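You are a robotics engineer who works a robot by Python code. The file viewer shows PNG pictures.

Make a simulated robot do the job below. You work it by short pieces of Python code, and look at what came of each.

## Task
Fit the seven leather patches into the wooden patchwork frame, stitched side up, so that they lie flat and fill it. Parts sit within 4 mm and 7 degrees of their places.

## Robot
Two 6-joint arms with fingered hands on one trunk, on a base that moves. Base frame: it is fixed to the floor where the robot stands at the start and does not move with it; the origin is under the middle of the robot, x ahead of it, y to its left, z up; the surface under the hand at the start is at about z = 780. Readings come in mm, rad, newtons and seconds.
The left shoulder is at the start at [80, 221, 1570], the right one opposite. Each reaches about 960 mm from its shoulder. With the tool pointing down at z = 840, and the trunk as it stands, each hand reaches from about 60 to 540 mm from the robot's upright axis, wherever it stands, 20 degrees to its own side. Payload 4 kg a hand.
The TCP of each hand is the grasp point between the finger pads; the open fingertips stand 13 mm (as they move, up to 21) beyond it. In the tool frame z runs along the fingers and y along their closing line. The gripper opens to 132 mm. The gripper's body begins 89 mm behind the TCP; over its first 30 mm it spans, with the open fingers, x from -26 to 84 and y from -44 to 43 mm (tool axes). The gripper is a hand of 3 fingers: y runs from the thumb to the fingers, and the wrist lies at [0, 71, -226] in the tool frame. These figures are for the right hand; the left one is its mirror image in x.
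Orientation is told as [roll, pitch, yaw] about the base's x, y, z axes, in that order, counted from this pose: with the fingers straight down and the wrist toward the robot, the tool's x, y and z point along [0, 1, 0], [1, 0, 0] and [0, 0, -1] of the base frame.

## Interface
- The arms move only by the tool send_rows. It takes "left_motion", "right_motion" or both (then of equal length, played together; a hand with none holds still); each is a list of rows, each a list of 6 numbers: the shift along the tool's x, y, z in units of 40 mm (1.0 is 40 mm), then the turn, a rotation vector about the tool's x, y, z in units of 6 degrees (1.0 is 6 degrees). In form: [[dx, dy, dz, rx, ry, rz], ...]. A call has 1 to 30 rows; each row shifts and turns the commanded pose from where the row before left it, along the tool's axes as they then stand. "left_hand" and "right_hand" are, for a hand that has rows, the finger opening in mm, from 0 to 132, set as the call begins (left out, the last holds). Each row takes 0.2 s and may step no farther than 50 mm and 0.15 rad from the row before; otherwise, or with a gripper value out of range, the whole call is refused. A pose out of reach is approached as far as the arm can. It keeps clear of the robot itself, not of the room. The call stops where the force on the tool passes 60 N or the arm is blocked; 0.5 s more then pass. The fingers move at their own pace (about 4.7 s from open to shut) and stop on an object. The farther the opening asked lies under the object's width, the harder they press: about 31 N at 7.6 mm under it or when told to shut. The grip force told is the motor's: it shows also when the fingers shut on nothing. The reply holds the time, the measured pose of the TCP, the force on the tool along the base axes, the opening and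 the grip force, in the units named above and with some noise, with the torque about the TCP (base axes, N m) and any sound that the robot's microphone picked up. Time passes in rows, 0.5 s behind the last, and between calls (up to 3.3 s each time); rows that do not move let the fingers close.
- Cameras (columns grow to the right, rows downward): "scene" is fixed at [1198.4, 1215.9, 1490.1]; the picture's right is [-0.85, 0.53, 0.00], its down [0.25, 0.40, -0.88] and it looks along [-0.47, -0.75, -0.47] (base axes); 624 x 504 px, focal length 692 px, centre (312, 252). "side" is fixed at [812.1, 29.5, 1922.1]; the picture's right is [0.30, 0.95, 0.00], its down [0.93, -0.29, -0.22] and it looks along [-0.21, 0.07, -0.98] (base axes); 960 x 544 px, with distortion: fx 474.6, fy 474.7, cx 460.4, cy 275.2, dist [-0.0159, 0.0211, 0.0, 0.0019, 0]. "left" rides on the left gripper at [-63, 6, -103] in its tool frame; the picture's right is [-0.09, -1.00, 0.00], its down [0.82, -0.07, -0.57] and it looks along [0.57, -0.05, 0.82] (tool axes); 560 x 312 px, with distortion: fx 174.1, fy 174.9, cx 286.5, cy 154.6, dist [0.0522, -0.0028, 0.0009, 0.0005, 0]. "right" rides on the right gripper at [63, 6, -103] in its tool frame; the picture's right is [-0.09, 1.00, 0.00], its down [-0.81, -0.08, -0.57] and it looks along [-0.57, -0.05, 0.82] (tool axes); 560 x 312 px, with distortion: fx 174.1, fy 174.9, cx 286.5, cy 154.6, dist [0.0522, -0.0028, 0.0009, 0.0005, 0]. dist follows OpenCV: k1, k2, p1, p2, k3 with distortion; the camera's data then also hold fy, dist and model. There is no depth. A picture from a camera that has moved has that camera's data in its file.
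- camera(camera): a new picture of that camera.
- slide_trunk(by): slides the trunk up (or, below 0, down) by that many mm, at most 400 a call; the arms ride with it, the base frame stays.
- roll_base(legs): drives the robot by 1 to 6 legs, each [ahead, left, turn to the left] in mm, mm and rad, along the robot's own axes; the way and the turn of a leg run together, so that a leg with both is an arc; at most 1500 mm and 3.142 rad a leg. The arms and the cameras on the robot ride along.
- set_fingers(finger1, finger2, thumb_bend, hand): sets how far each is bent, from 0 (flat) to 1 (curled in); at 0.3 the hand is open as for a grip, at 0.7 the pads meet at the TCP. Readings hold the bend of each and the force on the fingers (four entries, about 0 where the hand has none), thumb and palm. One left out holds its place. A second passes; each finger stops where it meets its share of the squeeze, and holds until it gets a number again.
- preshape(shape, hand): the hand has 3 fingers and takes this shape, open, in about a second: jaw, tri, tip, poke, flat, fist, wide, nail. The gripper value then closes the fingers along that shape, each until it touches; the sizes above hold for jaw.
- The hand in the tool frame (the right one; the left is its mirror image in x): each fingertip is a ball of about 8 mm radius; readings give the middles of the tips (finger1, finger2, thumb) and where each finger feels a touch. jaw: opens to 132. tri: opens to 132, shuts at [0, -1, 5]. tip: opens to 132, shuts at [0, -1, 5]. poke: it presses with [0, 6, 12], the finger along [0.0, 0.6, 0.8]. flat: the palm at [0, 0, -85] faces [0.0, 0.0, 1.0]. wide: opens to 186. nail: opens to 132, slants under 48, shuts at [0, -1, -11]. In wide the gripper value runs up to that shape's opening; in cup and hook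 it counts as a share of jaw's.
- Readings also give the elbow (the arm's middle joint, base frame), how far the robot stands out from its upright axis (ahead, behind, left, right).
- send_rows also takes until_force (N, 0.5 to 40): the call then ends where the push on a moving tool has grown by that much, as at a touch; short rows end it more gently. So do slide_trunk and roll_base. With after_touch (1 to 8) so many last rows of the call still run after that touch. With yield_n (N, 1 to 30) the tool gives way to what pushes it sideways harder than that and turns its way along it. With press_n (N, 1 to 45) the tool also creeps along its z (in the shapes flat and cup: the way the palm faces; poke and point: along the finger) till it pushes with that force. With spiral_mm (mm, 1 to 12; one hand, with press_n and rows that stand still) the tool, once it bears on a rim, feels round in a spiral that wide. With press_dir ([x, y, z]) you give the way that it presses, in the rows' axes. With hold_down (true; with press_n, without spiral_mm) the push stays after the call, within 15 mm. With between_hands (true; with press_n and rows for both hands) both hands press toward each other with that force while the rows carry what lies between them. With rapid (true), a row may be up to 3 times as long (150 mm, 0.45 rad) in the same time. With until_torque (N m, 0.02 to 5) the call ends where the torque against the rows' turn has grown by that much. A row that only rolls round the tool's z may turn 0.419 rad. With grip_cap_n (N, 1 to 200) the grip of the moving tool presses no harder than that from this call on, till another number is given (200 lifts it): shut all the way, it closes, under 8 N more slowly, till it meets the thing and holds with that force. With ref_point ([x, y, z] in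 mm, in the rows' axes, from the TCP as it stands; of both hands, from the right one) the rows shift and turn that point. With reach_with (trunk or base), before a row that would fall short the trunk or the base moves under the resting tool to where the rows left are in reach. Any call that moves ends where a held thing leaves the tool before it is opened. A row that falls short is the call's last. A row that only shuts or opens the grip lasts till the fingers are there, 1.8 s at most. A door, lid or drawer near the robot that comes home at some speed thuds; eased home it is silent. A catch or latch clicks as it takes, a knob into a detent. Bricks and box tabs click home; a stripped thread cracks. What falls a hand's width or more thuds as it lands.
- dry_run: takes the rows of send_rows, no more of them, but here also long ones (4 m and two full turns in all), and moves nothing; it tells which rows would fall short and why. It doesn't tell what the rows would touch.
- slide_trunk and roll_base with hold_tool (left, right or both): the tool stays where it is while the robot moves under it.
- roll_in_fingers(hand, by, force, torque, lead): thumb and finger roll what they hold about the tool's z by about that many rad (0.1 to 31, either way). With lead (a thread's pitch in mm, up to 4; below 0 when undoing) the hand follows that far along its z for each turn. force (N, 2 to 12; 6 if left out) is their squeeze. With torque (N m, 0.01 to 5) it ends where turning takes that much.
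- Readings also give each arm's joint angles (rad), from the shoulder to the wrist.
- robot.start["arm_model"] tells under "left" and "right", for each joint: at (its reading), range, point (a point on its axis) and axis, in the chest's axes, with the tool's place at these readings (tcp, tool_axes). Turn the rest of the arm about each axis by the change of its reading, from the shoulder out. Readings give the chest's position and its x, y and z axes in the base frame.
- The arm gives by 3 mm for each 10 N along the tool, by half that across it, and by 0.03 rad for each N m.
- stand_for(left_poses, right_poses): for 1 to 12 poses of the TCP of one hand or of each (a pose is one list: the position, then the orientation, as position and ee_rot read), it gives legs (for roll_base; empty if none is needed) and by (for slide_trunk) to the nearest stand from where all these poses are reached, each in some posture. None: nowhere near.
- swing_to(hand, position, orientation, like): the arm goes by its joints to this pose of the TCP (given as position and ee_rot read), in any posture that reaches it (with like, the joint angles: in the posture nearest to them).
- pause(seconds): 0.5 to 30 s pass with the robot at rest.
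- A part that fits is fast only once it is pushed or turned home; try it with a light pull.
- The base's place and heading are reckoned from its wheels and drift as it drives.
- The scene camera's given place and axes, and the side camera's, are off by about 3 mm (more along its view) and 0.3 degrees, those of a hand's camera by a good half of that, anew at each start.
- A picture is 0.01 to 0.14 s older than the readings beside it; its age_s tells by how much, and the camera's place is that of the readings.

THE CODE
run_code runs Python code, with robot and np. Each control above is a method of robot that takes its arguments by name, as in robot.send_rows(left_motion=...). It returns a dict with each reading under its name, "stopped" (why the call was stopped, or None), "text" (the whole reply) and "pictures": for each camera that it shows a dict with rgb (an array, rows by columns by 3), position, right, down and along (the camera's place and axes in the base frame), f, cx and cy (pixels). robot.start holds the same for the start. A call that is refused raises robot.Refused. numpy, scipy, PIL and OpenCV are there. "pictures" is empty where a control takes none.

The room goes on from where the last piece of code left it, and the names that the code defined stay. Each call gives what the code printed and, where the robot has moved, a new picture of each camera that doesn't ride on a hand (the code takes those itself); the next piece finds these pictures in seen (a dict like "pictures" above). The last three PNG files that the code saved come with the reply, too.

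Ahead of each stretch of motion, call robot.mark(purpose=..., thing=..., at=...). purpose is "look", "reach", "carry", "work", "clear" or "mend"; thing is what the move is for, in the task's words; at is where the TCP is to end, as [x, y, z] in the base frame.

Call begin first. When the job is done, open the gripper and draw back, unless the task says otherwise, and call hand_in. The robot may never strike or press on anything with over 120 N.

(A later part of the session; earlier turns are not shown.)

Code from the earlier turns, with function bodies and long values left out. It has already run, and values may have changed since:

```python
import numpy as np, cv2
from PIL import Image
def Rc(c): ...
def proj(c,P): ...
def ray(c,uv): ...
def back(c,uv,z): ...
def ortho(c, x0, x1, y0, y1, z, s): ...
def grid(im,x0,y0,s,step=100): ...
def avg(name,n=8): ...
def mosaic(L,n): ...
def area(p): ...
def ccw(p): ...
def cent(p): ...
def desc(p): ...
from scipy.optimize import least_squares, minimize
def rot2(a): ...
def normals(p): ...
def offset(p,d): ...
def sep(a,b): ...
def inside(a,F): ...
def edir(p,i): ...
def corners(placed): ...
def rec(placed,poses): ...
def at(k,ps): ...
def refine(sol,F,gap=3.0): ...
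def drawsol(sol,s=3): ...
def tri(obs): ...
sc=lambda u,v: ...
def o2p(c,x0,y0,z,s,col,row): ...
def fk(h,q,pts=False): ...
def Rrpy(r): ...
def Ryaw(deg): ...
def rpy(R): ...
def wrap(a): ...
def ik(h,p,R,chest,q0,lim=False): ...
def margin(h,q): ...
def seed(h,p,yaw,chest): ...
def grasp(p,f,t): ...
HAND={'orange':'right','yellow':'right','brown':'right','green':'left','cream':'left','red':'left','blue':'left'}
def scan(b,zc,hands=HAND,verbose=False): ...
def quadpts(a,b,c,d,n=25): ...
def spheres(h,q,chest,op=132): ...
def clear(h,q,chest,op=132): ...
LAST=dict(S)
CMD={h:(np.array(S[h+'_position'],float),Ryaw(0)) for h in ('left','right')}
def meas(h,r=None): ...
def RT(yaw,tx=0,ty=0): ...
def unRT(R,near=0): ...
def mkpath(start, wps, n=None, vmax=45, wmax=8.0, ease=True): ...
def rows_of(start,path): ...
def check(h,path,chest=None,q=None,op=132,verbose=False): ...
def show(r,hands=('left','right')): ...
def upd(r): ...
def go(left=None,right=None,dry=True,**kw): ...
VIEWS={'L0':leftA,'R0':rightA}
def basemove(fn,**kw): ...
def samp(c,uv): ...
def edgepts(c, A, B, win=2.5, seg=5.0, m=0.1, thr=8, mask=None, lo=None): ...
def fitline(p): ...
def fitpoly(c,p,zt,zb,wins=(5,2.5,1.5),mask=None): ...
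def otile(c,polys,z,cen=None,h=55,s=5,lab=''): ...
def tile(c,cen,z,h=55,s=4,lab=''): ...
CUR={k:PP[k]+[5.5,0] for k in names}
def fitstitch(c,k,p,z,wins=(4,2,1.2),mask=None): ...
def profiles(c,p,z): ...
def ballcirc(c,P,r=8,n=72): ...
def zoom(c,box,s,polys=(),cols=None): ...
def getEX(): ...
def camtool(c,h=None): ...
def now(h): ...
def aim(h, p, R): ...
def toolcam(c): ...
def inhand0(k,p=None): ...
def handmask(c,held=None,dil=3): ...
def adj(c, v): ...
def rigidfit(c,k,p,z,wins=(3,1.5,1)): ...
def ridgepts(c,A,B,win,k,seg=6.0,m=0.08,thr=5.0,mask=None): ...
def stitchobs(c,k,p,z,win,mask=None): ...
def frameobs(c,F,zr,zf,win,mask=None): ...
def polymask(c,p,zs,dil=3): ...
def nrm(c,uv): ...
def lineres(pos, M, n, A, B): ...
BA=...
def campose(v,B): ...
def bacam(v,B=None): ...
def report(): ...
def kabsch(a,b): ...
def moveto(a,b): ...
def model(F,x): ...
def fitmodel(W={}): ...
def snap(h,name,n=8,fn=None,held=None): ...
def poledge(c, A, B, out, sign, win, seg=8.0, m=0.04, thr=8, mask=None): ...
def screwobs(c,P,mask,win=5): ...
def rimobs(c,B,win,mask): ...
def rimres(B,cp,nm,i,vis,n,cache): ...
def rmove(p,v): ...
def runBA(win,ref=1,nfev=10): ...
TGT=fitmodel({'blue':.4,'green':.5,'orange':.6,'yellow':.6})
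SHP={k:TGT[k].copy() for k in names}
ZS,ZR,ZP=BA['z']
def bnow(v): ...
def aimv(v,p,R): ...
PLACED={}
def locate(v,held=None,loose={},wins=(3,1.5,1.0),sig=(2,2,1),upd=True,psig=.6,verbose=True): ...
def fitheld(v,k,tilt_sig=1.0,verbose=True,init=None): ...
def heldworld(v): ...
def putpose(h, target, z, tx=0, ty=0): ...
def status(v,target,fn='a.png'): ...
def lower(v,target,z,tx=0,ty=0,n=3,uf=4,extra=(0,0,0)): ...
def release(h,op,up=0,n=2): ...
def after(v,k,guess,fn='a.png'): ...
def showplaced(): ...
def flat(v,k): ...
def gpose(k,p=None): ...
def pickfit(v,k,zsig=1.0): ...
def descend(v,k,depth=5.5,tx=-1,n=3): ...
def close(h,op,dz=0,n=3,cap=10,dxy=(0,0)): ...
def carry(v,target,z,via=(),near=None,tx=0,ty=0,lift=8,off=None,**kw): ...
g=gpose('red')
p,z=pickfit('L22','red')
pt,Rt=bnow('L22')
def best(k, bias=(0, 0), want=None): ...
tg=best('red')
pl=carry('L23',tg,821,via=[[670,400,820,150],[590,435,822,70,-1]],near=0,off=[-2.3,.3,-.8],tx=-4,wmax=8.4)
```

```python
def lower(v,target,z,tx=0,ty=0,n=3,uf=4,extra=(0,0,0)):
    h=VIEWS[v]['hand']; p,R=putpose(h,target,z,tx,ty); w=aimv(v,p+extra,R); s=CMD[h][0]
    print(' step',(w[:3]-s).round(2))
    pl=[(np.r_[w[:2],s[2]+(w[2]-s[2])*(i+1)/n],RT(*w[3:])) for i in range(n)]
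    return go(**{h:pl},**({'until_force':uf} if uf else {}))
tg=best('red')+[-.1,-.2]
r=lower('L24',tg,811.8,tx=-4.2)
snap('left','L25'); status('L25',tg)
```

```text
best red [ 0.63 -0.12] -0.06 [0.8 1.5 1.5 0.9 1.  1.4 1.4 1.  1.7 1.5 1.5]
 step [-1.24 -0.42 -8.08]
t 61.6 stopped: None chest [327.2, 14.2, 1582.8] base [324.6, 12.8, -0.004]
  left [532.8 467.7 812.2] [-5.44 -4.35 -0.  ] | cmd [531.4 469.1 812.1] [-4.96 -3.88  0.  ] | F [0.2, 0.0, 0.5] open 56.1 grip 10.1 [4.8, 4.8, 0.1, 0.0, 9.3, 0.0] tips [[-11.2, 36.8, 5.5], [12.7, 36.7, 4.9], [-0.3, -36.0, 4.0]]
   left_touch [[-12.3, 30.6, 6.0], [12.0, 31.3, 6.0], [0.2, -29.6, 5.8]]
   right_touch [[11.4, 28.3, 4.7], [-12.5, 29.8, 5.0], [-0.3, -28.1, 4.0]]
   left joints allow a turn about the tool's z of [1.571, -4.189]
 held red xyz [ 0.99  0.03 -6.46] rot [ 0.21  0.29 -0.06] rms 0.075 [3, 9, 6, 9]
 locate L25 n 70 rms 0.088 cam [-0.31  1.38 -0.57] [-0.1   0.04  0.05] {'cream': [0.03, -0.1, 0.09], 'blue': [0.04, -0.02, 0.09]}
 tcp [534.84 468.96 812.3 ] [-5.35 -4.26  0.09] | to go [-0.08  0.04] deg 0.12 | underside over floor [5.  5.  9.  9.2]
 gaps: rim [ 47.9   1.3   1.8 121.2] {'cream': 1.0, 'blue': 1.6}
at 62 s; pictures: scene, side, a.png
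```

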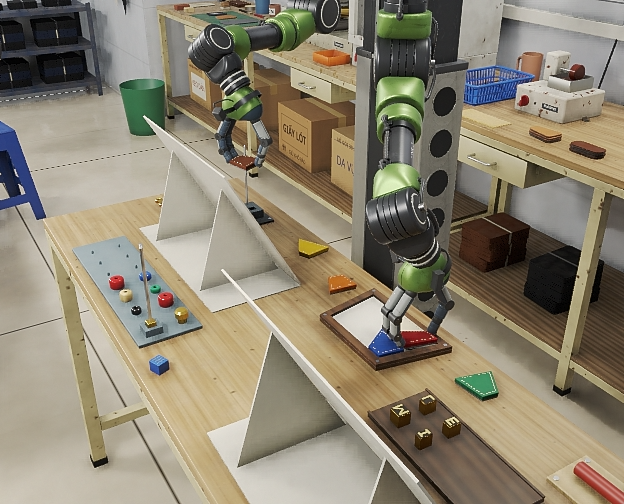

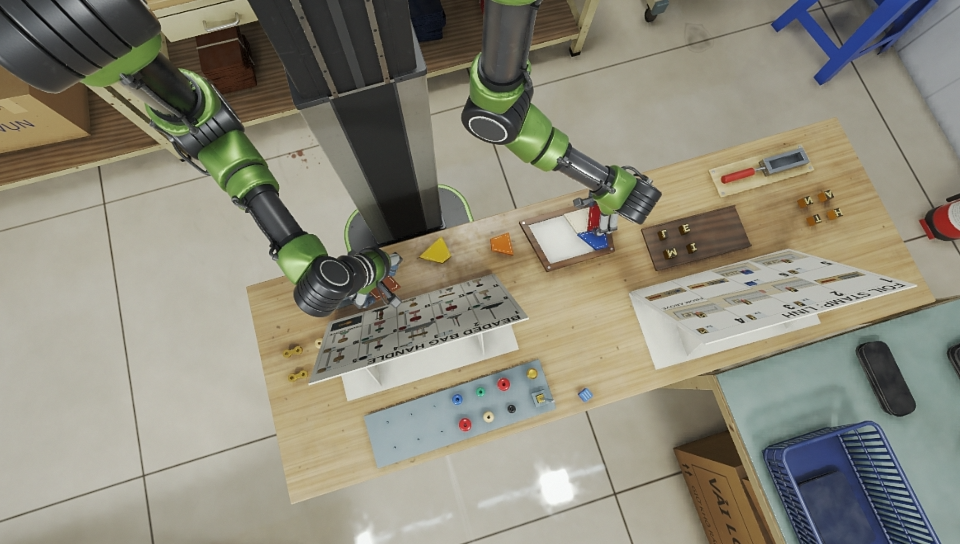

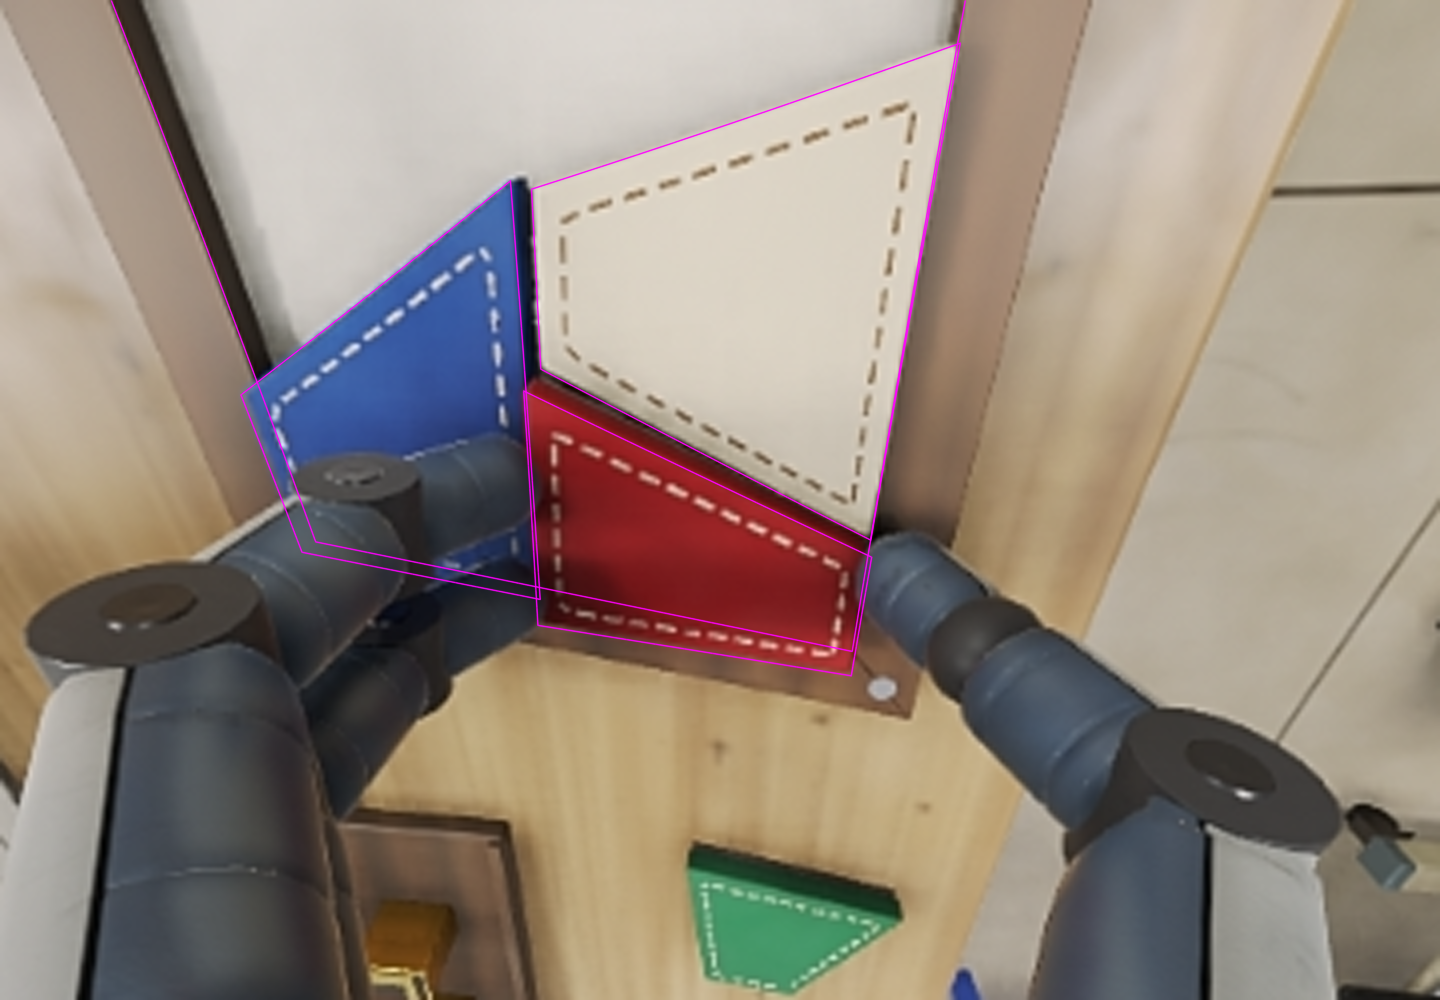

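```python
p,R=CMD['left']; r=go(left=[(p+[0,0,-1.3],R)])
robot.mark(purpose='clear',thing='red leather patch',at=[535,469,811])
r=release('left',66)
snap('left','L26'); after('L26','red',tg)
```

```text
t 62.1 stopped: None chest [327.2, 14.0, 1582.8] base [324.6, 12.8, -0.004]
  left [534.5 468.1 810.9] [-5.44 -4.35 -0.  ] | cmd [531.4 469.1 810.8] [-4.96 -3.88  0.  ] | F [-0.8, 0.0, 2.3] open 56.1 grip 10.4 [5.5, 5.7, 0.0, 0.0, 9.8, 0.0] tips [[-11.2, 36.8, 5.5], [12.7, 36.7, 4.9], [-0.3, -36.0, 4.0]]
   left_touch [[-11.9, 31.5, 6.6], [11.6, 32.2, 7.8], [-0.2, -29.7, 5.3]]
   right_touch [[10.2, 28.9, 4.9], [-12.2, 29.2, 5.0], [0.2, -28.3, 4.7]]
   left joints allow a turn about the tool's z of [1.571, -4.189]
t 63.4 stopped: None chest [327.3, 13.9, 1582.8] base [324.6, 12.8, -0.004]
  left [534.6 467.9 810.8] [-5.38 -4.18  0.06] | cmd [531.4 469.1 810.8] [-4.96 -3.88  0.  ] | F [0.3, -0.8, 1.4] open 64.9 grip 0.1 [0.1, 0.1, 0.0, 0.0, 1.3, 0.1] tips [[-11.6, 41.5, 4.7], [12.4, 41.1, 4.9], [-0.1, -41.0, 2.5]]
   left_mean force [0.31, -0.23, 1.61]
   left_touch [None, None, [0.7, -44.6, 12.4]]
   right_mean force [0.04, -0.08, -0.26]
   right_touch [[10.6, 29.1, 5.6], [-11.8, 28.5, 5.5], [-0.9, -27.7, 3.8]]
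   left joints allow a turn about the tool's z of [1.571, -4.189]
 locate L26 n 92 rms 0.097 cam [0.39 0.52 0.74] [-0.04  0.12  0.03] {'cream': [-0.03, 0.05, -0.05], 'blue': [-0.03, -0.02, -0.08], 'red': [0.99, 0.12, -0.47]}
   cream off [-0.33  0.55] deg -0.31 rim [0.6] {'blue': 2.7, 'red': 1.4}
   blue off [0.83 0.19] deg 0.19 rim [0.3, 0.7] {'cream': 2.7, 'red': 0.5}
   red off [ 1.53 -0.2 ] deg -0.53 rim [0.7, 2.6] {'cream': 1.4, 'blue': 0.5}
   flat? red dz 0.09 tilt [ 0.4 -0.6] corners [-0.  -0.2  0.1  0.5] [3, 9, 6, 9]
at 63 s; pictures: scene, side, a.png
```

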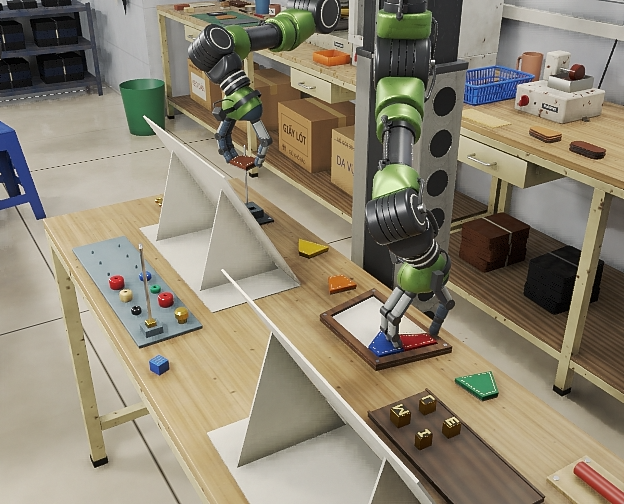

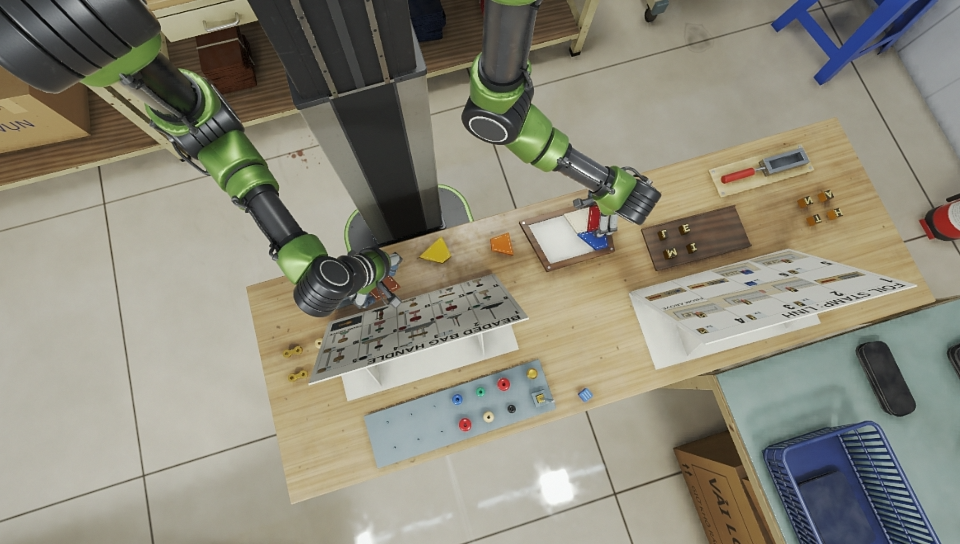

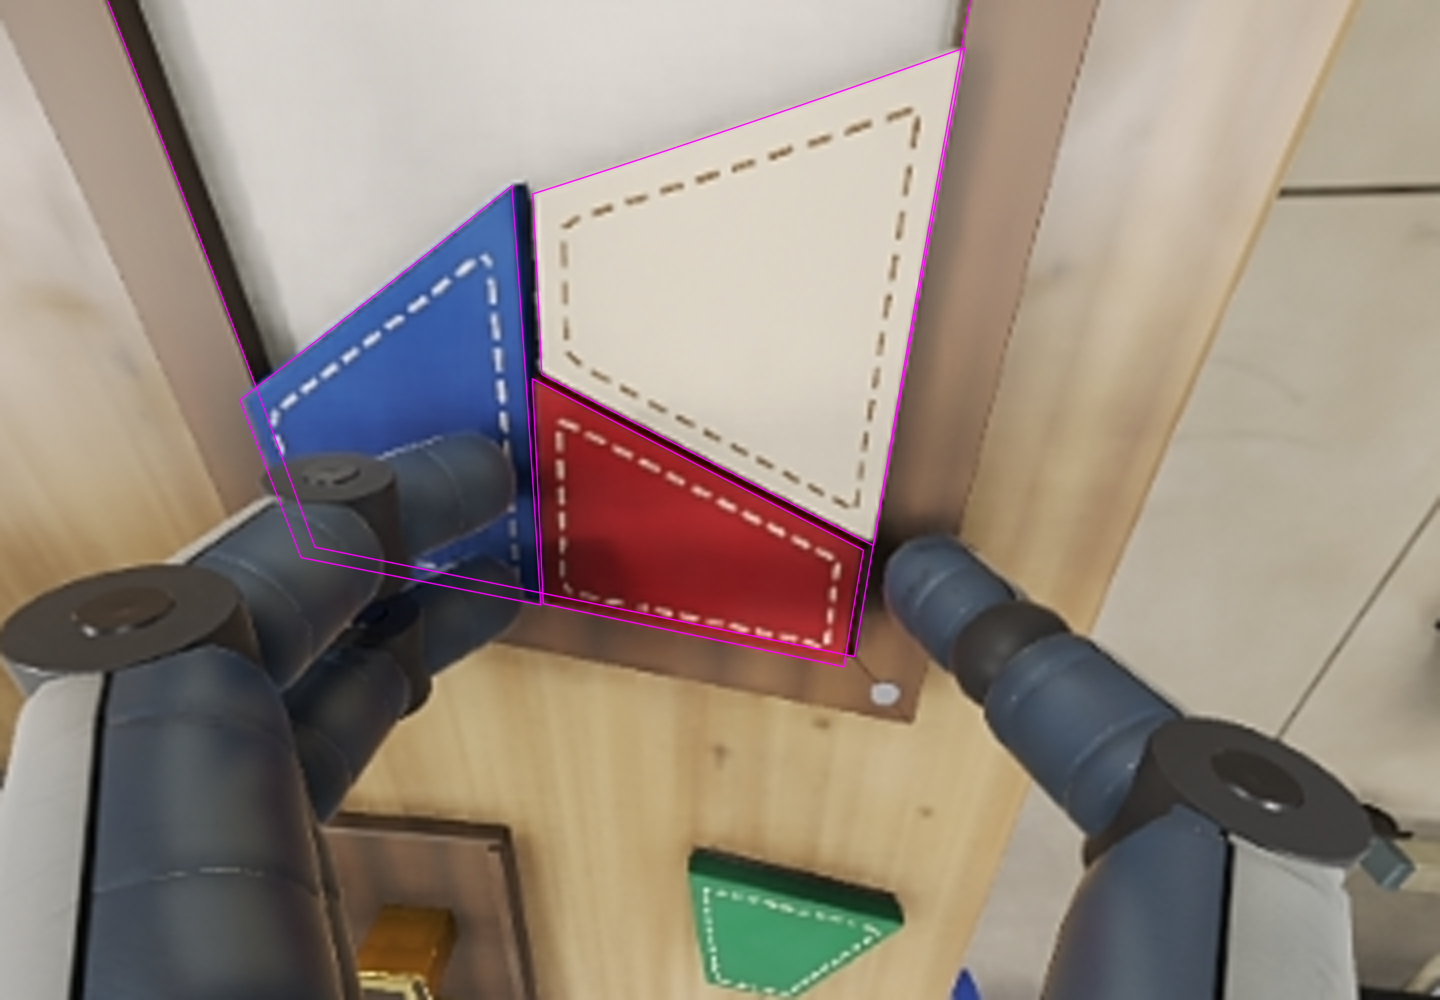

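```python
for by in (320,350,380):
    chest=np.array([327,by,1582.]); o={}
    for k in ('brown','green','yellow','orange'):
        for nm,p in (('pick',CUR[k]),('put',TGT[k])):
            if (k,nm)==('brown','pick'): continue
            g=gpose(k,p); ms=[]
            for z in (797 if nm=='pick' else 806,830):
                q,e=seed(HAND[k],[*g[0],z],g[1],chest); ms.append(margin(HAND[k],q).min() if e<1 else -e)
            o[k[:3]+nm]=(round(float(min(ms)),2),clear(HAND[k],q,chest,65)[0])
    print(by,o)
g=gpose('green'); s,Rs=CMD['left']
pl=[(s+[0,0,12],Rs)]; pl+=mkpath(pl[-1],[[527,540,835,-45],[*(np.r_[g[0],838]),-88]])
q=check('left',pl,op=66)
for f in np.linspace(0,1,8):
    chest=np.array(LAST['chest position'])+[0,337*f,0]; q,e=ik('left',*pl[-1],chest,q); print(q.round(2),clear('left',q,chest,66),clear('right',np.array(LAST['right_joint angles']),chest,66))
```

```text
320 {'broput': (0.27, 107), 'grepick': (0.54, 65), 'greput': (0.2, 157), 'yelpick': (0.48, 53), 'yelput': (0.34, 120), 'orapick': (0.16, 68), 'oraput': (0.52, 135)}
350 {'broput': (0.24, 107), 'grepick': (0.55, 65), 'greput': (0.23, 157), 'yelpick': (0.54, 53), 'yelput': (0.3, 120), 'orapick': (0.2, 68), 'oraput': (0.55, 135)}
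380 {'broput': (0.21, 107), 'grepick': (0.57, 65), 'greput': (0.25, 157), 'yelpick': (0.6, 53), 'yelput': (0.26, 120), 'orapick': (0.25, 68), 'oraput': (0.6, 135)}
left n 13 margin (0.41, 5, 0) clear (72, 'stamps', 10) err 0.0 dq 0.21 q [ 1.21 -0.05  0.    1.3  -0.43 -0.64 -2.47]
[ 1.21 -0.05  0.    1.3  -0.43 -0.64 -2.47] (72, 'stamps') (63, 'sign1')
[ 1.15 -0.17  0.    1.42 -0.48 -0.66 -2.39] (72, 'stamps') (63, 'sign1')
[ 1.07 -0.28  0.    1.51 -0.55 -0.69 -2.27] (72, 'stamps') (63, 'sign1')
[ 0.95 -0.38  0.    1.58 -0.63 -0.72 -2.11] (72, 'stamps') (64, 'sign1')
[ 0.78 -0.47  0.    1.64 -0.72 -0.8  -1.9 ] (73, 'stamps') (65, 'sign1')
[ 0.53 -0.53  0.    1.67 -0.78 -0.93 -1.65] (72, 'stamps') (65, 'sign1')
[ 0.17 -0.57  0.    1.69 -0.77 -1.14 -1.36] (72, 'stamps') (66, 'sign1')
[-0.23 -0.57  0.    1.69 -0.68 -1.39 -1.08] (72, 'stamps') (80, 'sign1')
at 63 s; pictures: none, as the robot has not moved
```

```python
def reach(k,z=818,via=(),near=None,off=(-2.5,.8,-.5),lift=12,h='left',**kw):
    g=gpose(k); s,Rs=CMD[h]; y0=unRT(Rs)[0] if near is None else near; y=y0+(g[1]-y0+180)%360-180
    pl=[(s+[0,0,lift],Rs)]; pl+=mkpath(pl[-1],list(via)+[[*(np.r_[g[0],z]+off),y]],wmax=8.4,**kw)
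    q=check(h,pl,op=66); check(h,[(np.r_[g[0],796],RT(g[1]))],q=q,op=66)
    print(robot.dry_run(**{h+'_motion':rows_of(CMD[h],pl+[(np.r_[g[0],796],RT(g[1],-1))])})['text'].split('\n')[0])
    robot.mark(purpose='reach',thing=k+' leather patch',at=[*map(float,g[0]),797]); return pl
def rel(v,k):
    p,z=pickfit(v,k); pt,Rt=bnow(v); print('patch grasp point in tool',(Rt.T@(np.r_[gpose(k,p)[0],z]-pt)).round(2))
pl=reach('green',via=[[527,540,830,-52,-2]])
r=go(left=pl)
snap('left','L27',fn='a.png')
c=bacam('L27'); p=rigidfit(c,'green',CUR['green'],ZS); print(desc(fitstitch(c,'green',p,ZS,wins=(1.5,1)))); print(desc(SHP['green']))
r=descend('L27','green',6.2)
snap('left','L28',fn='b.png'); rel('L28','green')
```

```text
left n 15 margin (-0.07, 6, 14) clear (68, 'stamps', 14) err 0.1 dq 0.29 q [ 1.28 -0.04  0.    1.22 -0.05 -0.49 -3.07]
left n 1 margin (-0.04, 6, 0) clear (64, 'stamps', 0) err 0.0 dq 0.11 q [ 1.27 -0.    0.    1.11 -0.07 -0.41 -3.05]
every row is in reach
t 67.2 stopped: None chest [327.4, 14.2, 1582.4] base [324.6, 12.8, -0.004]
  left [521.7 612.6 817.6] [-103.48    0.23   -0.  ] | cmd [516.7 613.5 817.5] [-104.89   -0.      0.  ] | F [0.3, -0.1, -0.1] open 66.5 grip 0.0 [0.1, 0.0, 0.0, 0.1, 0.0, 0.1] tips [[-11.6, 41.5, 4.7], [12.4, 41.1, 4.9], [0.1, -42.2, 3.9]]
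   right_touch [[11.2, 28.8, 5.8], [-11.9, 28.9, 5.5], [-0.4, -27.3, 4.5]]
   left joints allow a turn about the tool's z of [0.0, -6.109]
<69.6> 57.8 <105.9> 29.2 <112.3> 54.5 <72.2> 65.9  area 2522 dirs [  95.2  169.3 -123.   -15.2]
<69.7> 57.8 <105.8> 29.3 <112.6> 54.6 <71.9> 66.3  area 2534 dirs [-164.9  -90.8  -23.4   84.8]
 pickfit green [516.9 613.3] -105.1 z 790.81 rms 0.103 [7, 3, 6, 8] tcp [523.4 612.5 817.1]
Traceback (most recent call last):
  File "code45", line 14, in <module>
    r=descend('L27','green',6.2)
  File "code34", line 14, in descend
    w=aimv(v,[*g[0],z+depth],RT(g[1],tx)); return go(**{h:mkpath(CMD[h],[w],n=n)})
                                                  ~~^^^^^^^^^^^^^^^^^^^^^^^^^^^^^^
  File "code10", line 18, in go
    if 'fall short' in t: raise RuntimeError(t)
                          ^^^^^^^^^^^^^^^^^^^^^
RuntimeError: left hand would fall short: row 2 (row 2: joint 6 at its end (1 is at the shoulder); short by 10.0 mm and 0.017 rad; another posture of the arm reaches the last pose; with reach_with the robot looks for a place from which the rows are in reach)
left fingertips at the last pose, as now bent (base frame): [[493.0, 576.0, 793.0], [516.0, 569.0, 793.0], [526.0, 653.0, 793.0]]
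at 67 s; pictures: scene, side, a.png
```

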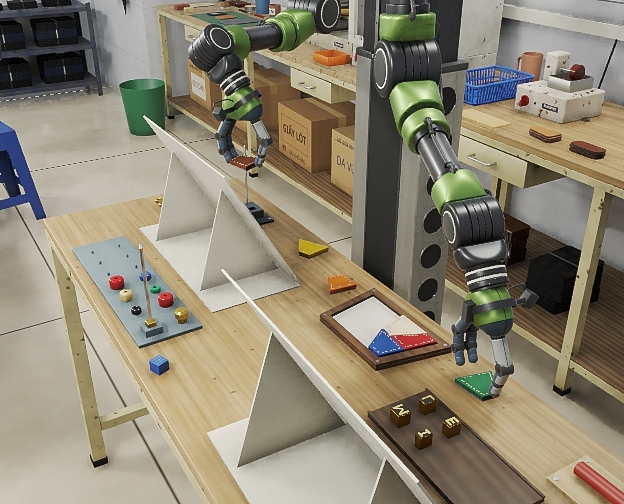

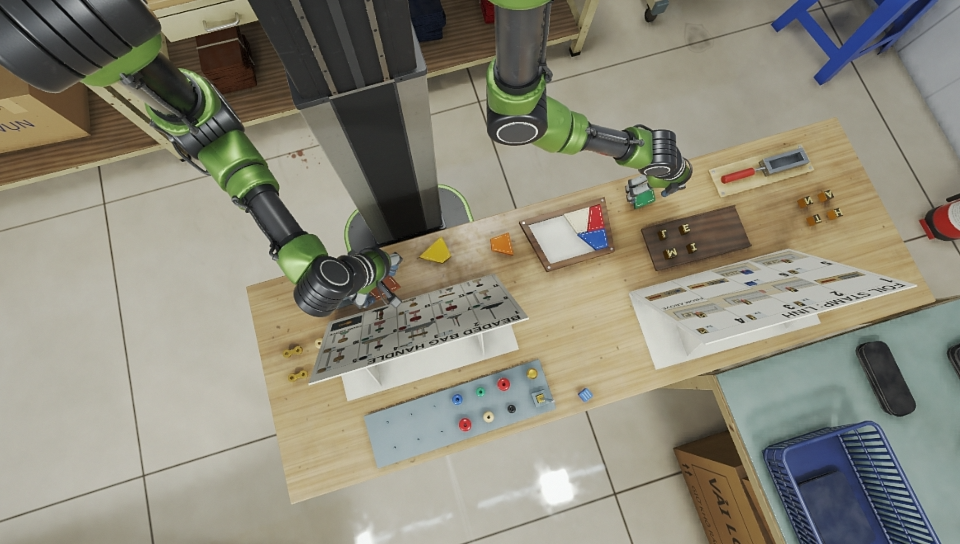

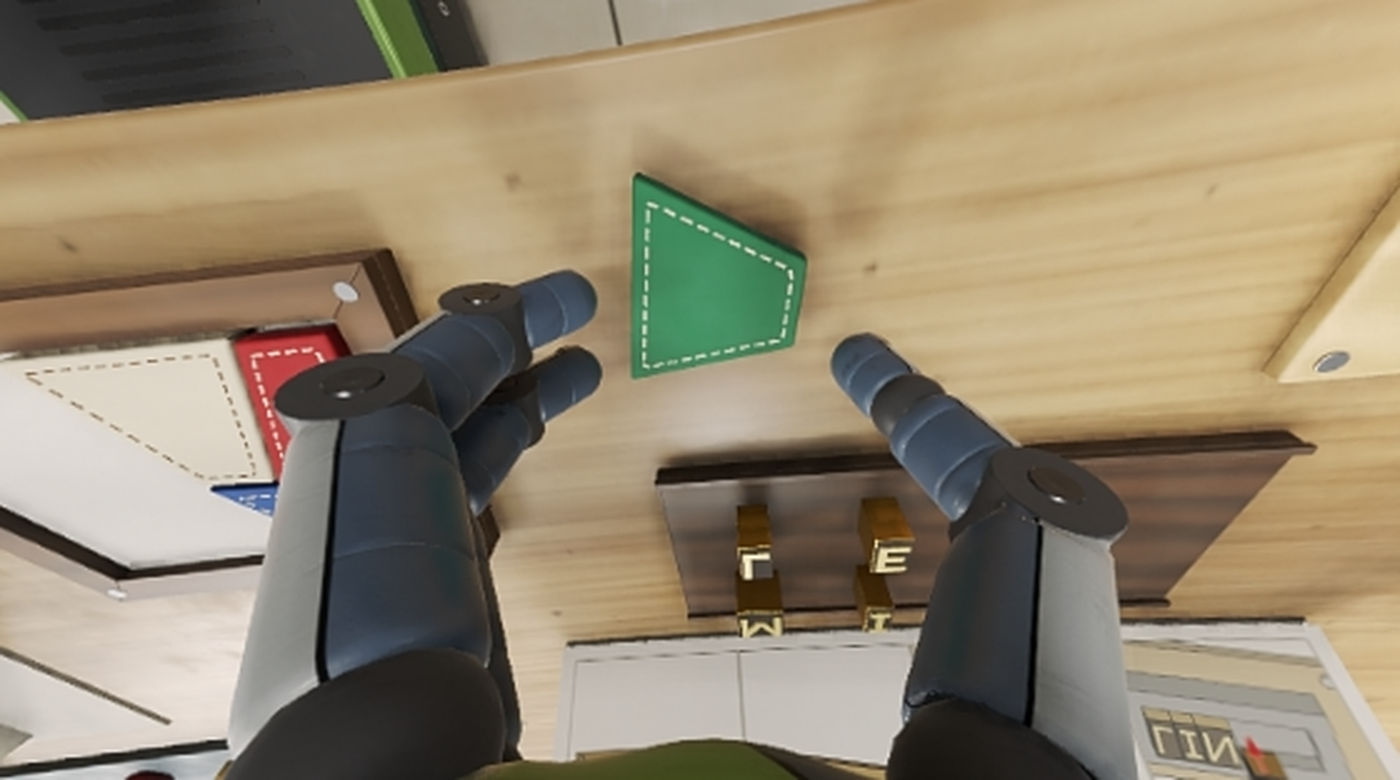

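```python
print(LAST['left_joint angles'])
g=gpose('green'); w=np.r_[g[0]+[-1.5,.8],797.0,-101.8,-1,0]
pl=mkpath(CMD['left'],[w],n=3); check('left',pl,op=66,verbose=True)
r=go(left=pl)
snap('left','L28',fn='b.png'); rel('L28','green')
```

```text
[1.265, -0.045, 0.0, 1.232, -0.099, -0.489, -2.998]
0 [516. 614. 812.] [ 1.28 -0.03  0.    1.19 -0.07 -0.48 -3.04] (70, 'stamps') 0.2
1 [516. 614. 802.] [ 1.27 -0.01  0.    1.14 -0.12 -0.45 -2.98] (71, 'stamps') 0.0
2 [515. 614. 797.] [ 1.27  0.01  0.    1.11 -0.14 -0.44 -2.94] (70, 'stamps') 0.1
left n 3 margin (-0.04, 6, 0) clear (70, 'stamps', 0) err 0.2 dq 0.07 q [ 1.27  0.01  0.    1.11 -0.14 -0.44 -2.94]
t 68.4 stopped: None chest [327.5, 14.2, 1582.4] base [324.6, 12.8, -0.004]
  left [521.3 610.8 795. ] [-100.32   -1.03    0.06] | cmd [515.4 614.1 797. ] [-101.8   -1.     0. ] | F [0.2, -0.2, 0.1] open 66.5 grip 0.1 [0.1, 0.1, 0.1, 0.1, 0.0, 0.0] tips [[-11.6, 41.5, 4.7], [12.4, 41.1, 4.9], [0.1, -42.2, 3.9]]
   right_touch [[11.6, 29.4, 5.1], [-12.1, 29.2, 4.6], [-1.3, -28.0, 3.6]]
   left joints allow a turn about the tool's z of [0.0, -2.269]
 pickfit green [517.  613.4] -105.0 z 791.05 rms 0.09 [7, 3, 6, 8] tcp [521.6 611.9 798.1]
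patch grasp point in tool [-4.77 -0.79  7.05]
at 68 s; pictures: scene, side, b.png
```

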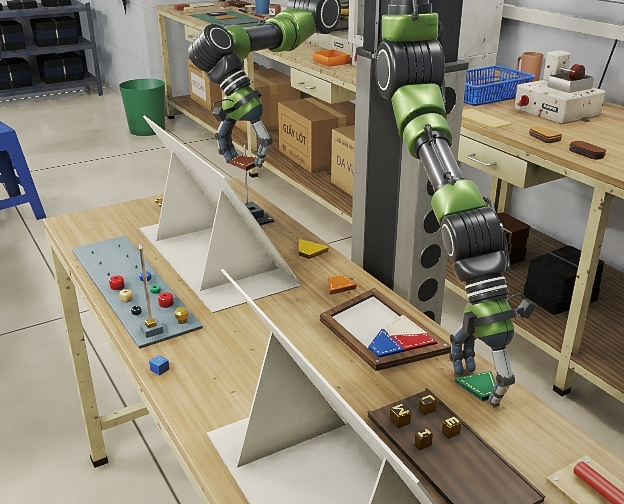

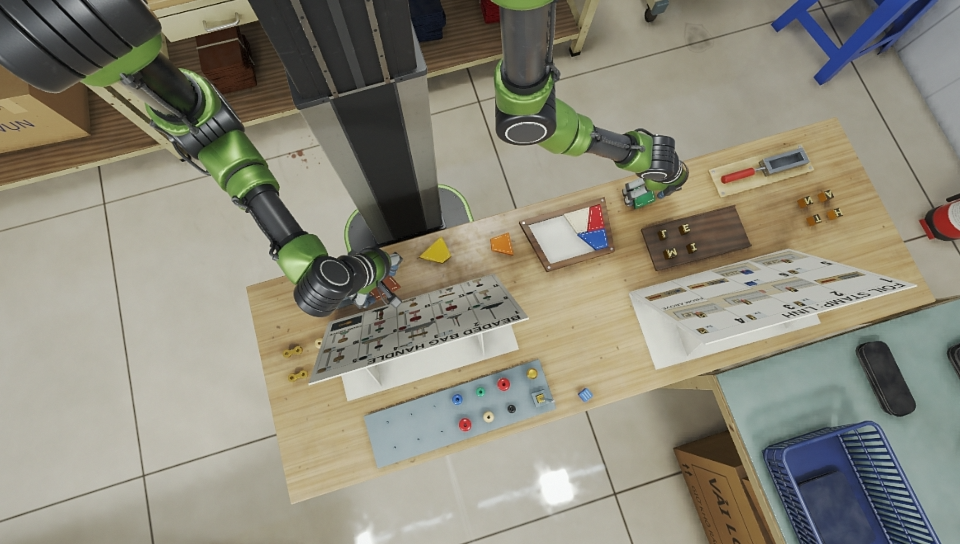

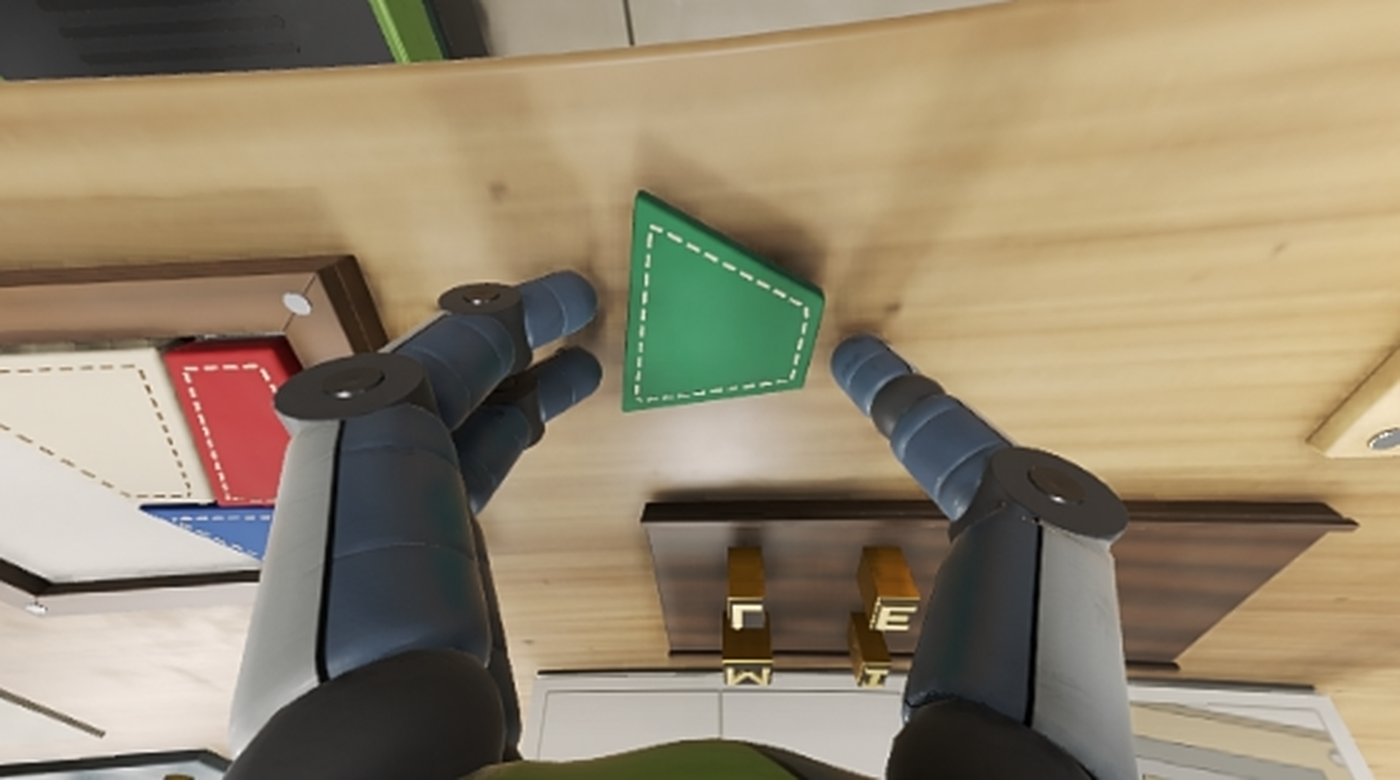

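```python
pt,Rt=bnow('L28'); CMD['left']=(pt+[-2.5,.8,-.8],Rt)
w=np.r_[CMD['left'][0]+[-2.5,.3,-.7],-101.6,-1,0]
r=go(left=mkpath(CMD['left'],[w],n=1)*3,left_hand=41,grip_cap_n=10)
snap('left','L29'); H=fitheld('L29','green',init=np.array([0,-2.5,-6.3,0,0,0.]))
Image.fromarray(zoom(VIEWS['L29'],(200,60,380,200),5)).save('a.png')
```

```text
t 69.3 stopped: None chest [327.4, 14.2, 1582.4] base [324.6, 12.8, -0.004]
  left [518.9 611.4 797. ] [-101.87   -1.09    0.  ] | cmd [516.6 613.  796.6] [-101.6   -1.    -0. ] | F [0.1, 0.2, -0.4] open 50.1 grip 10.3 [3.9, 4.6, 0.0, 0.0, 8.5, 0.0] tips [[-12.7, 33.4, 5.2], [12.4, 33.8, 5.4], [-0.3, -33.3, 3.6]]
   left_mean force [0.02, 0.1, -0.12]
   left_touch [[-11.4, 27.6, 4.9], [11.0, 28.4, 6.0], [-0.4, -27.1, 4.0]]
   right_mean force [-0.16, 0.01, -0.34]
   right_touch [[10.4, 29.1, 4.4], [-11.8, 28.7, 5.4], [0.5, -28.6, 4.4]]
   left joints allow a turn about the tool's z of [0.0, 0.0]
 held green xyz [ 0.74 -3.15 -4.93] rot [-0.75  1.12 -3.6 ] rms 0.069 [8, 4, 8, 9]
at 69 s; pictures: scene, side, a.png
```

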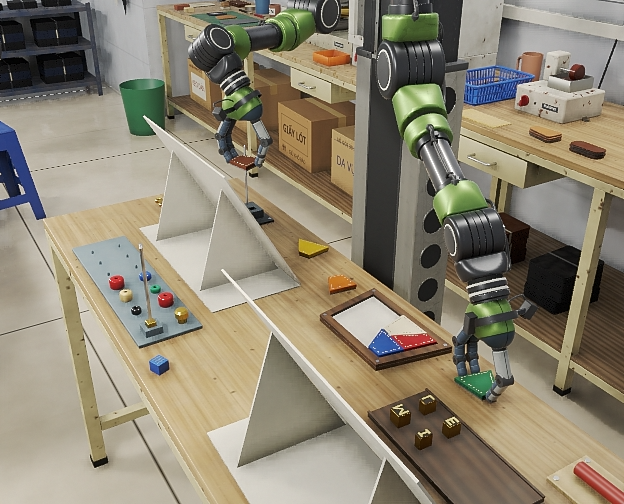

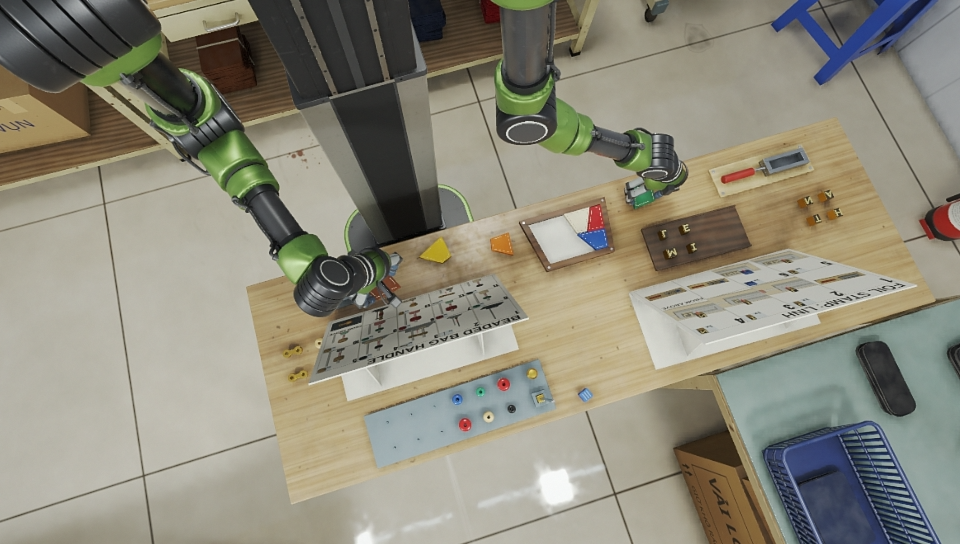

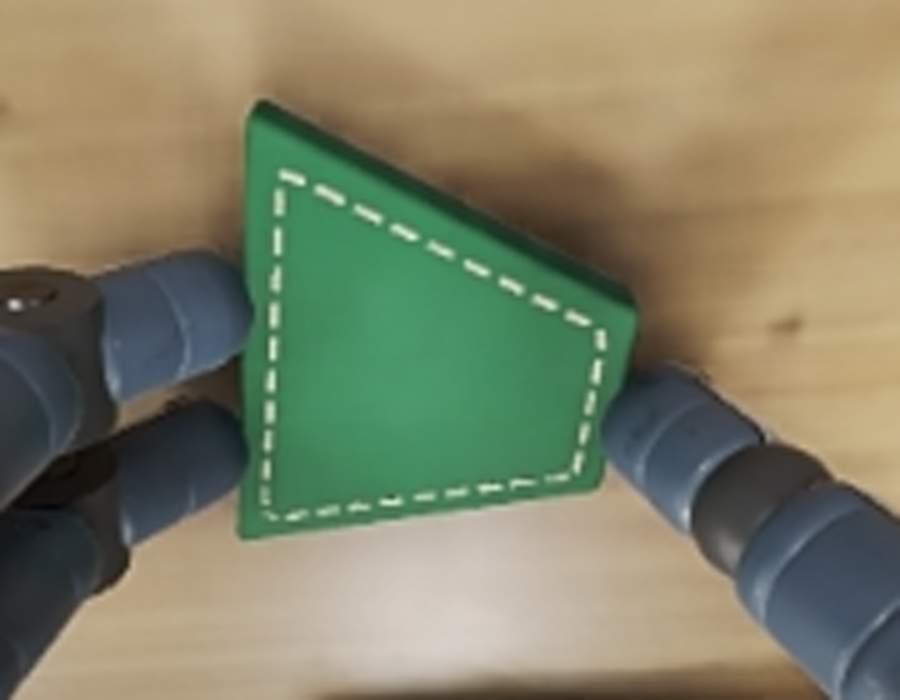

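```python
tg=rmove(TGT['green'],[-.1,.75,np.radians(-.2)]); print(inside(tg,BA['F']),sep(tg,PLACED['cream']),sep(tg,PLACED['blue']))
def tipgaps(h,tg,z,tx):
    p,R=putpose(h,tg,z,tx)
    for t in np.array(LAST[h+'_fingertips']):
        w=p+R@t; print(' tip',w.round(1),'rim',inside(w[None,:2],BA['F']).min().round(1),{k:round(float(-inside(w[None,:2],q).min()),1) for k,q in PLACED.items() if inside(w[None,:2],q).min()>-20})
tipgaps('left',tg,806,3)
pl=carry('L29',tg,820,via=[[523,570,818,-80]],near=0,off=[-2.8,.5,-.5],tx=3,wmax=8.4)
r=go(left=pl)
snap('left','L30'); status('L30',tg)
```

```text
[54.09018957 71.96661666  0.98633274 31.63742512] 1.3551104319168417 2.486074315127894
 tip [564.3 370.6 799.1] rim 50.3 {}
 tip [565.5 395.7 798.8] rim 49.5 {'cream': 18.3, 'blue': 15.3}
 tip [498.3 385.2 804.1] rim -5.8 {'cream': 11.3}
left n 15 margin (0.07, 6, 0) clear (71, 'stamps', 0) err 0.1 dq 0.32 q [ 0.62 -0.22  0.    1.39 -0.44 -1.79 -0.61]
t 73.2 stopped: None chest [327.5, 13.8, 1581.4] base [324.6, 12.8, -0.004]
  left [529.4 381.8 820.3] [-2.06  3.21 -0.23] | cmd [528.9 384.9 819.5] [-1.87  3.    0.  ] | F [0.5, 0.5, 0.0] open 49.7 grip 10.3 [4.1, 5.3, 0.1, 0.1, 9.5, 0.0] tips [[-12.3, 31.4, 4.3], [12.4, 33.8, 5.4], [-0.3, -33.3, 3.6]]
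   left_touch [[-11.3, 25.7, 6.5], [11.8, 28.1, 6.7], [0.2, -26.8, 3.8]]
   right_touch [[10.4, 28.8, 5.1], [-12.3, 29.1, 5.5], [0.5, -28.4, 3.6]]
   left joints allow a turn about the tool's z of [1.396, -3.491]
 held green xyz [ 0.46 -3.28 -5.05] rot [-0.33  1.15 -3.42] rms 0.097 [8, 4, 8, 9]
 locate L30 n 101 rms 0.098 cam [-0.02 -0.32  0.91] [-0.01  0.02  0.07] {'cream': [0.02, -0.24, -0.11], 'blue': [0.02, 0.19, -0.12], 'red': [-0.04, 0.03, -0.01]}
 tcp [530.48 384.33 820.11] [-2.07  3.15 -0.23] | to go [1.53 0.14] deg 0.03 | underside over floor [13.8 18.1 18.3 14.7]
 gaps: rim [55.7 72.4 -0.5 31.8] {'cream': 0.8, 'blue': 4.0}
at 73 s; pictures: scene, side, a.png
```

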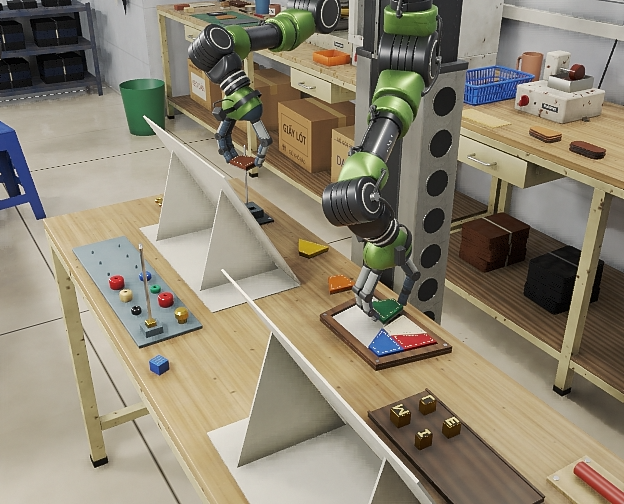

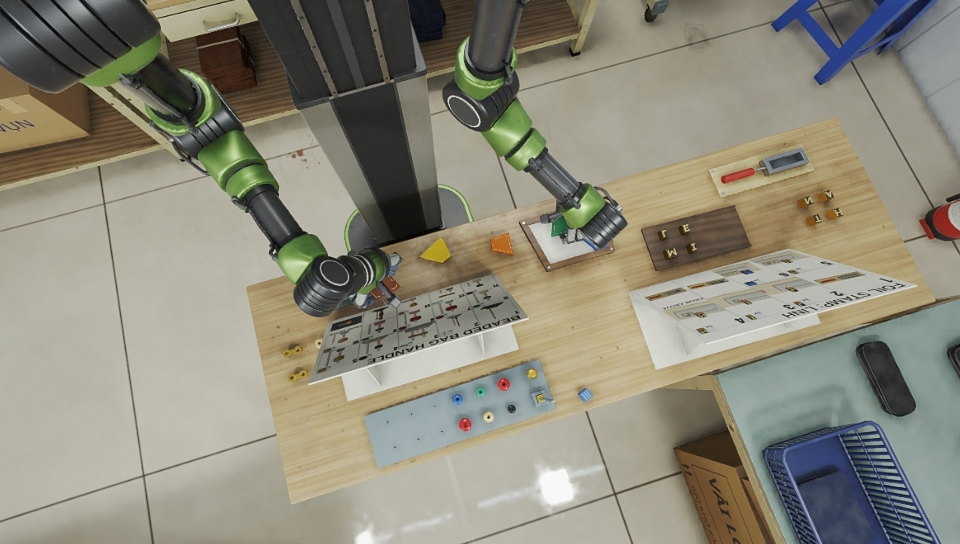

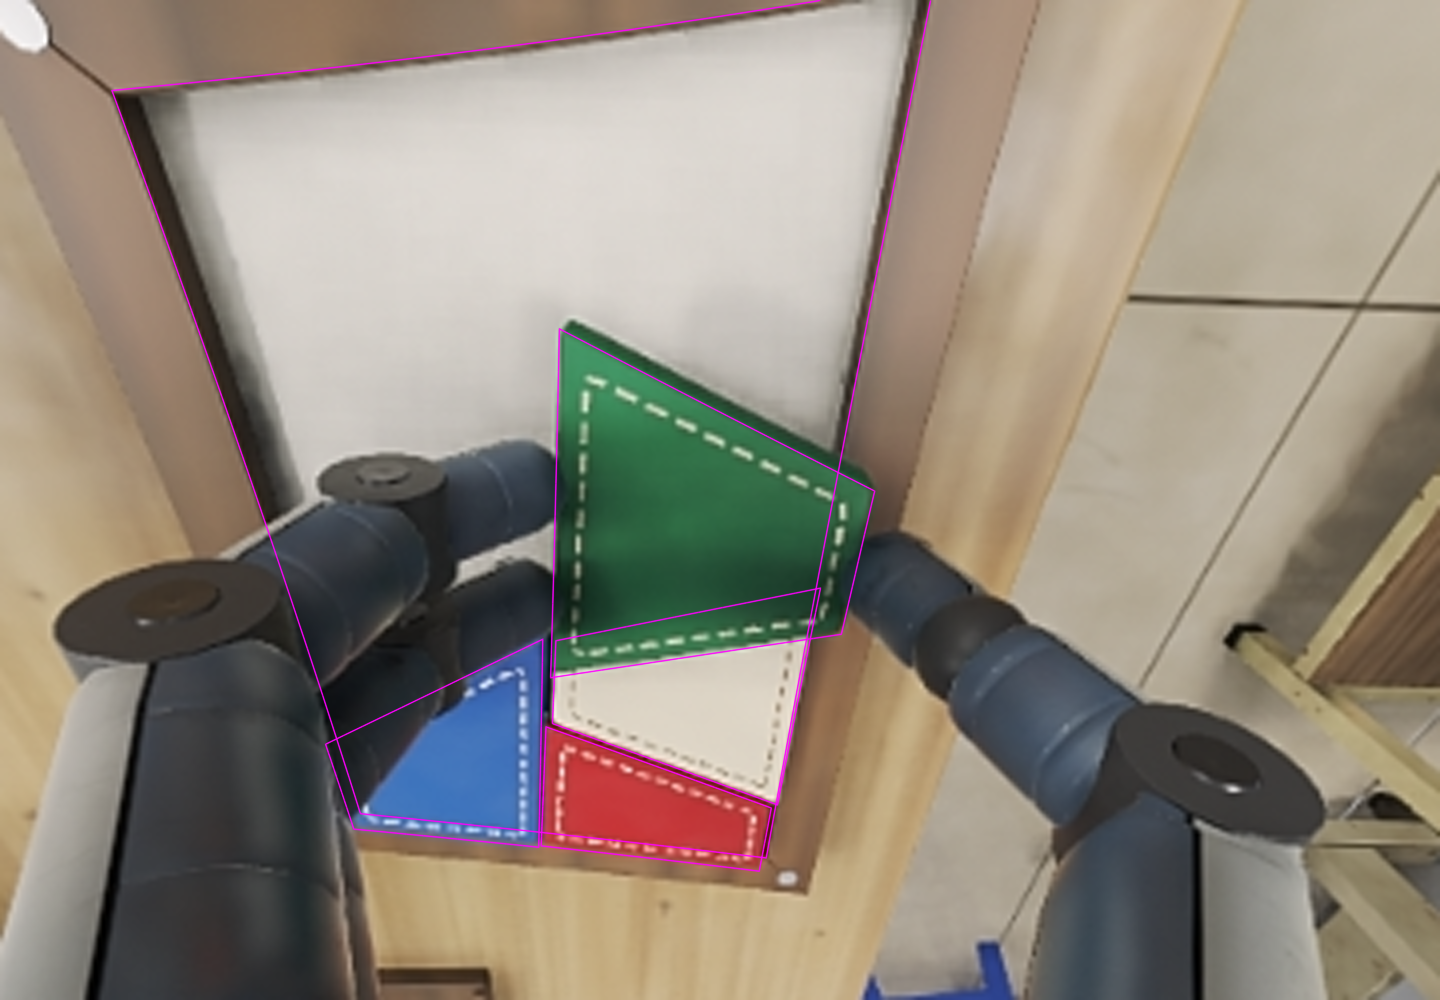

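```python
r=lower('L30',tg,806.9,tx=2.4,extra=(.1,0,0))
snap('left','L31'); status('L31',tg)
```

```text
step [  1.47   0.09 -13.21]
t 74.2 stopped: None chest [327.6, 13.9, 1581.4] base [324.6, 12.8, -0.004]
  left [531.4 383.7 806.2] [-2.18  2.35  0.  ] | cmd [530.4 385.  806.3] [-1.84  2.25  0.23] | F [0.2, -0.4, 0.7] open 49.7 grip 10.2 [4.2, 5.2, 0.1, 0.0, 9.5, 0.0] tips [[-12.3, 31.4, 4.3], [12.4, 33.8, 5.4], [-0.3, -33.3, 3.6]]
   left_touch [[-11.4, 26.0, 6.3], [11.4, 27.9, 6.1], [0.3, -26.9, 4.0]]
   right_touch [[10.7, 29.3, 5.3], [-12.0, 29.2, 4.8], [-0.4, -27.8, 4.4]]
   left joints allow a turn about the tool's z of [1.396, -3.665]
 held green xyz [ 0.46 -3.3  -5.03] rot [-0.29  1.25 -3.43] rms 0.091 [8, 4, 8, 9]
 locate L31 n 111 rms 0.094 cam [-0.23 -0.43 -0.09] [ 0.   -0.02 -0.1 ] {'cream': [-0.04, -0.02, 0.06], 'blue': [0.04, -0.13, 0.01], 'red': [-0.14, -0.1, 0.16]}
 tcp [532.31 384.01 807.06] [-2.09  2.37  0.09] | to go [-0.47  0.4 ] deg 0.06 | underside over floor [1.3 4.8 4.8 1.7]
 gaps: rim [53.6 72.3  1.5 31.1] {'cream': 1.6, 'blue': 2.0}
at 74 s; pictures: scene, side, a.png
```

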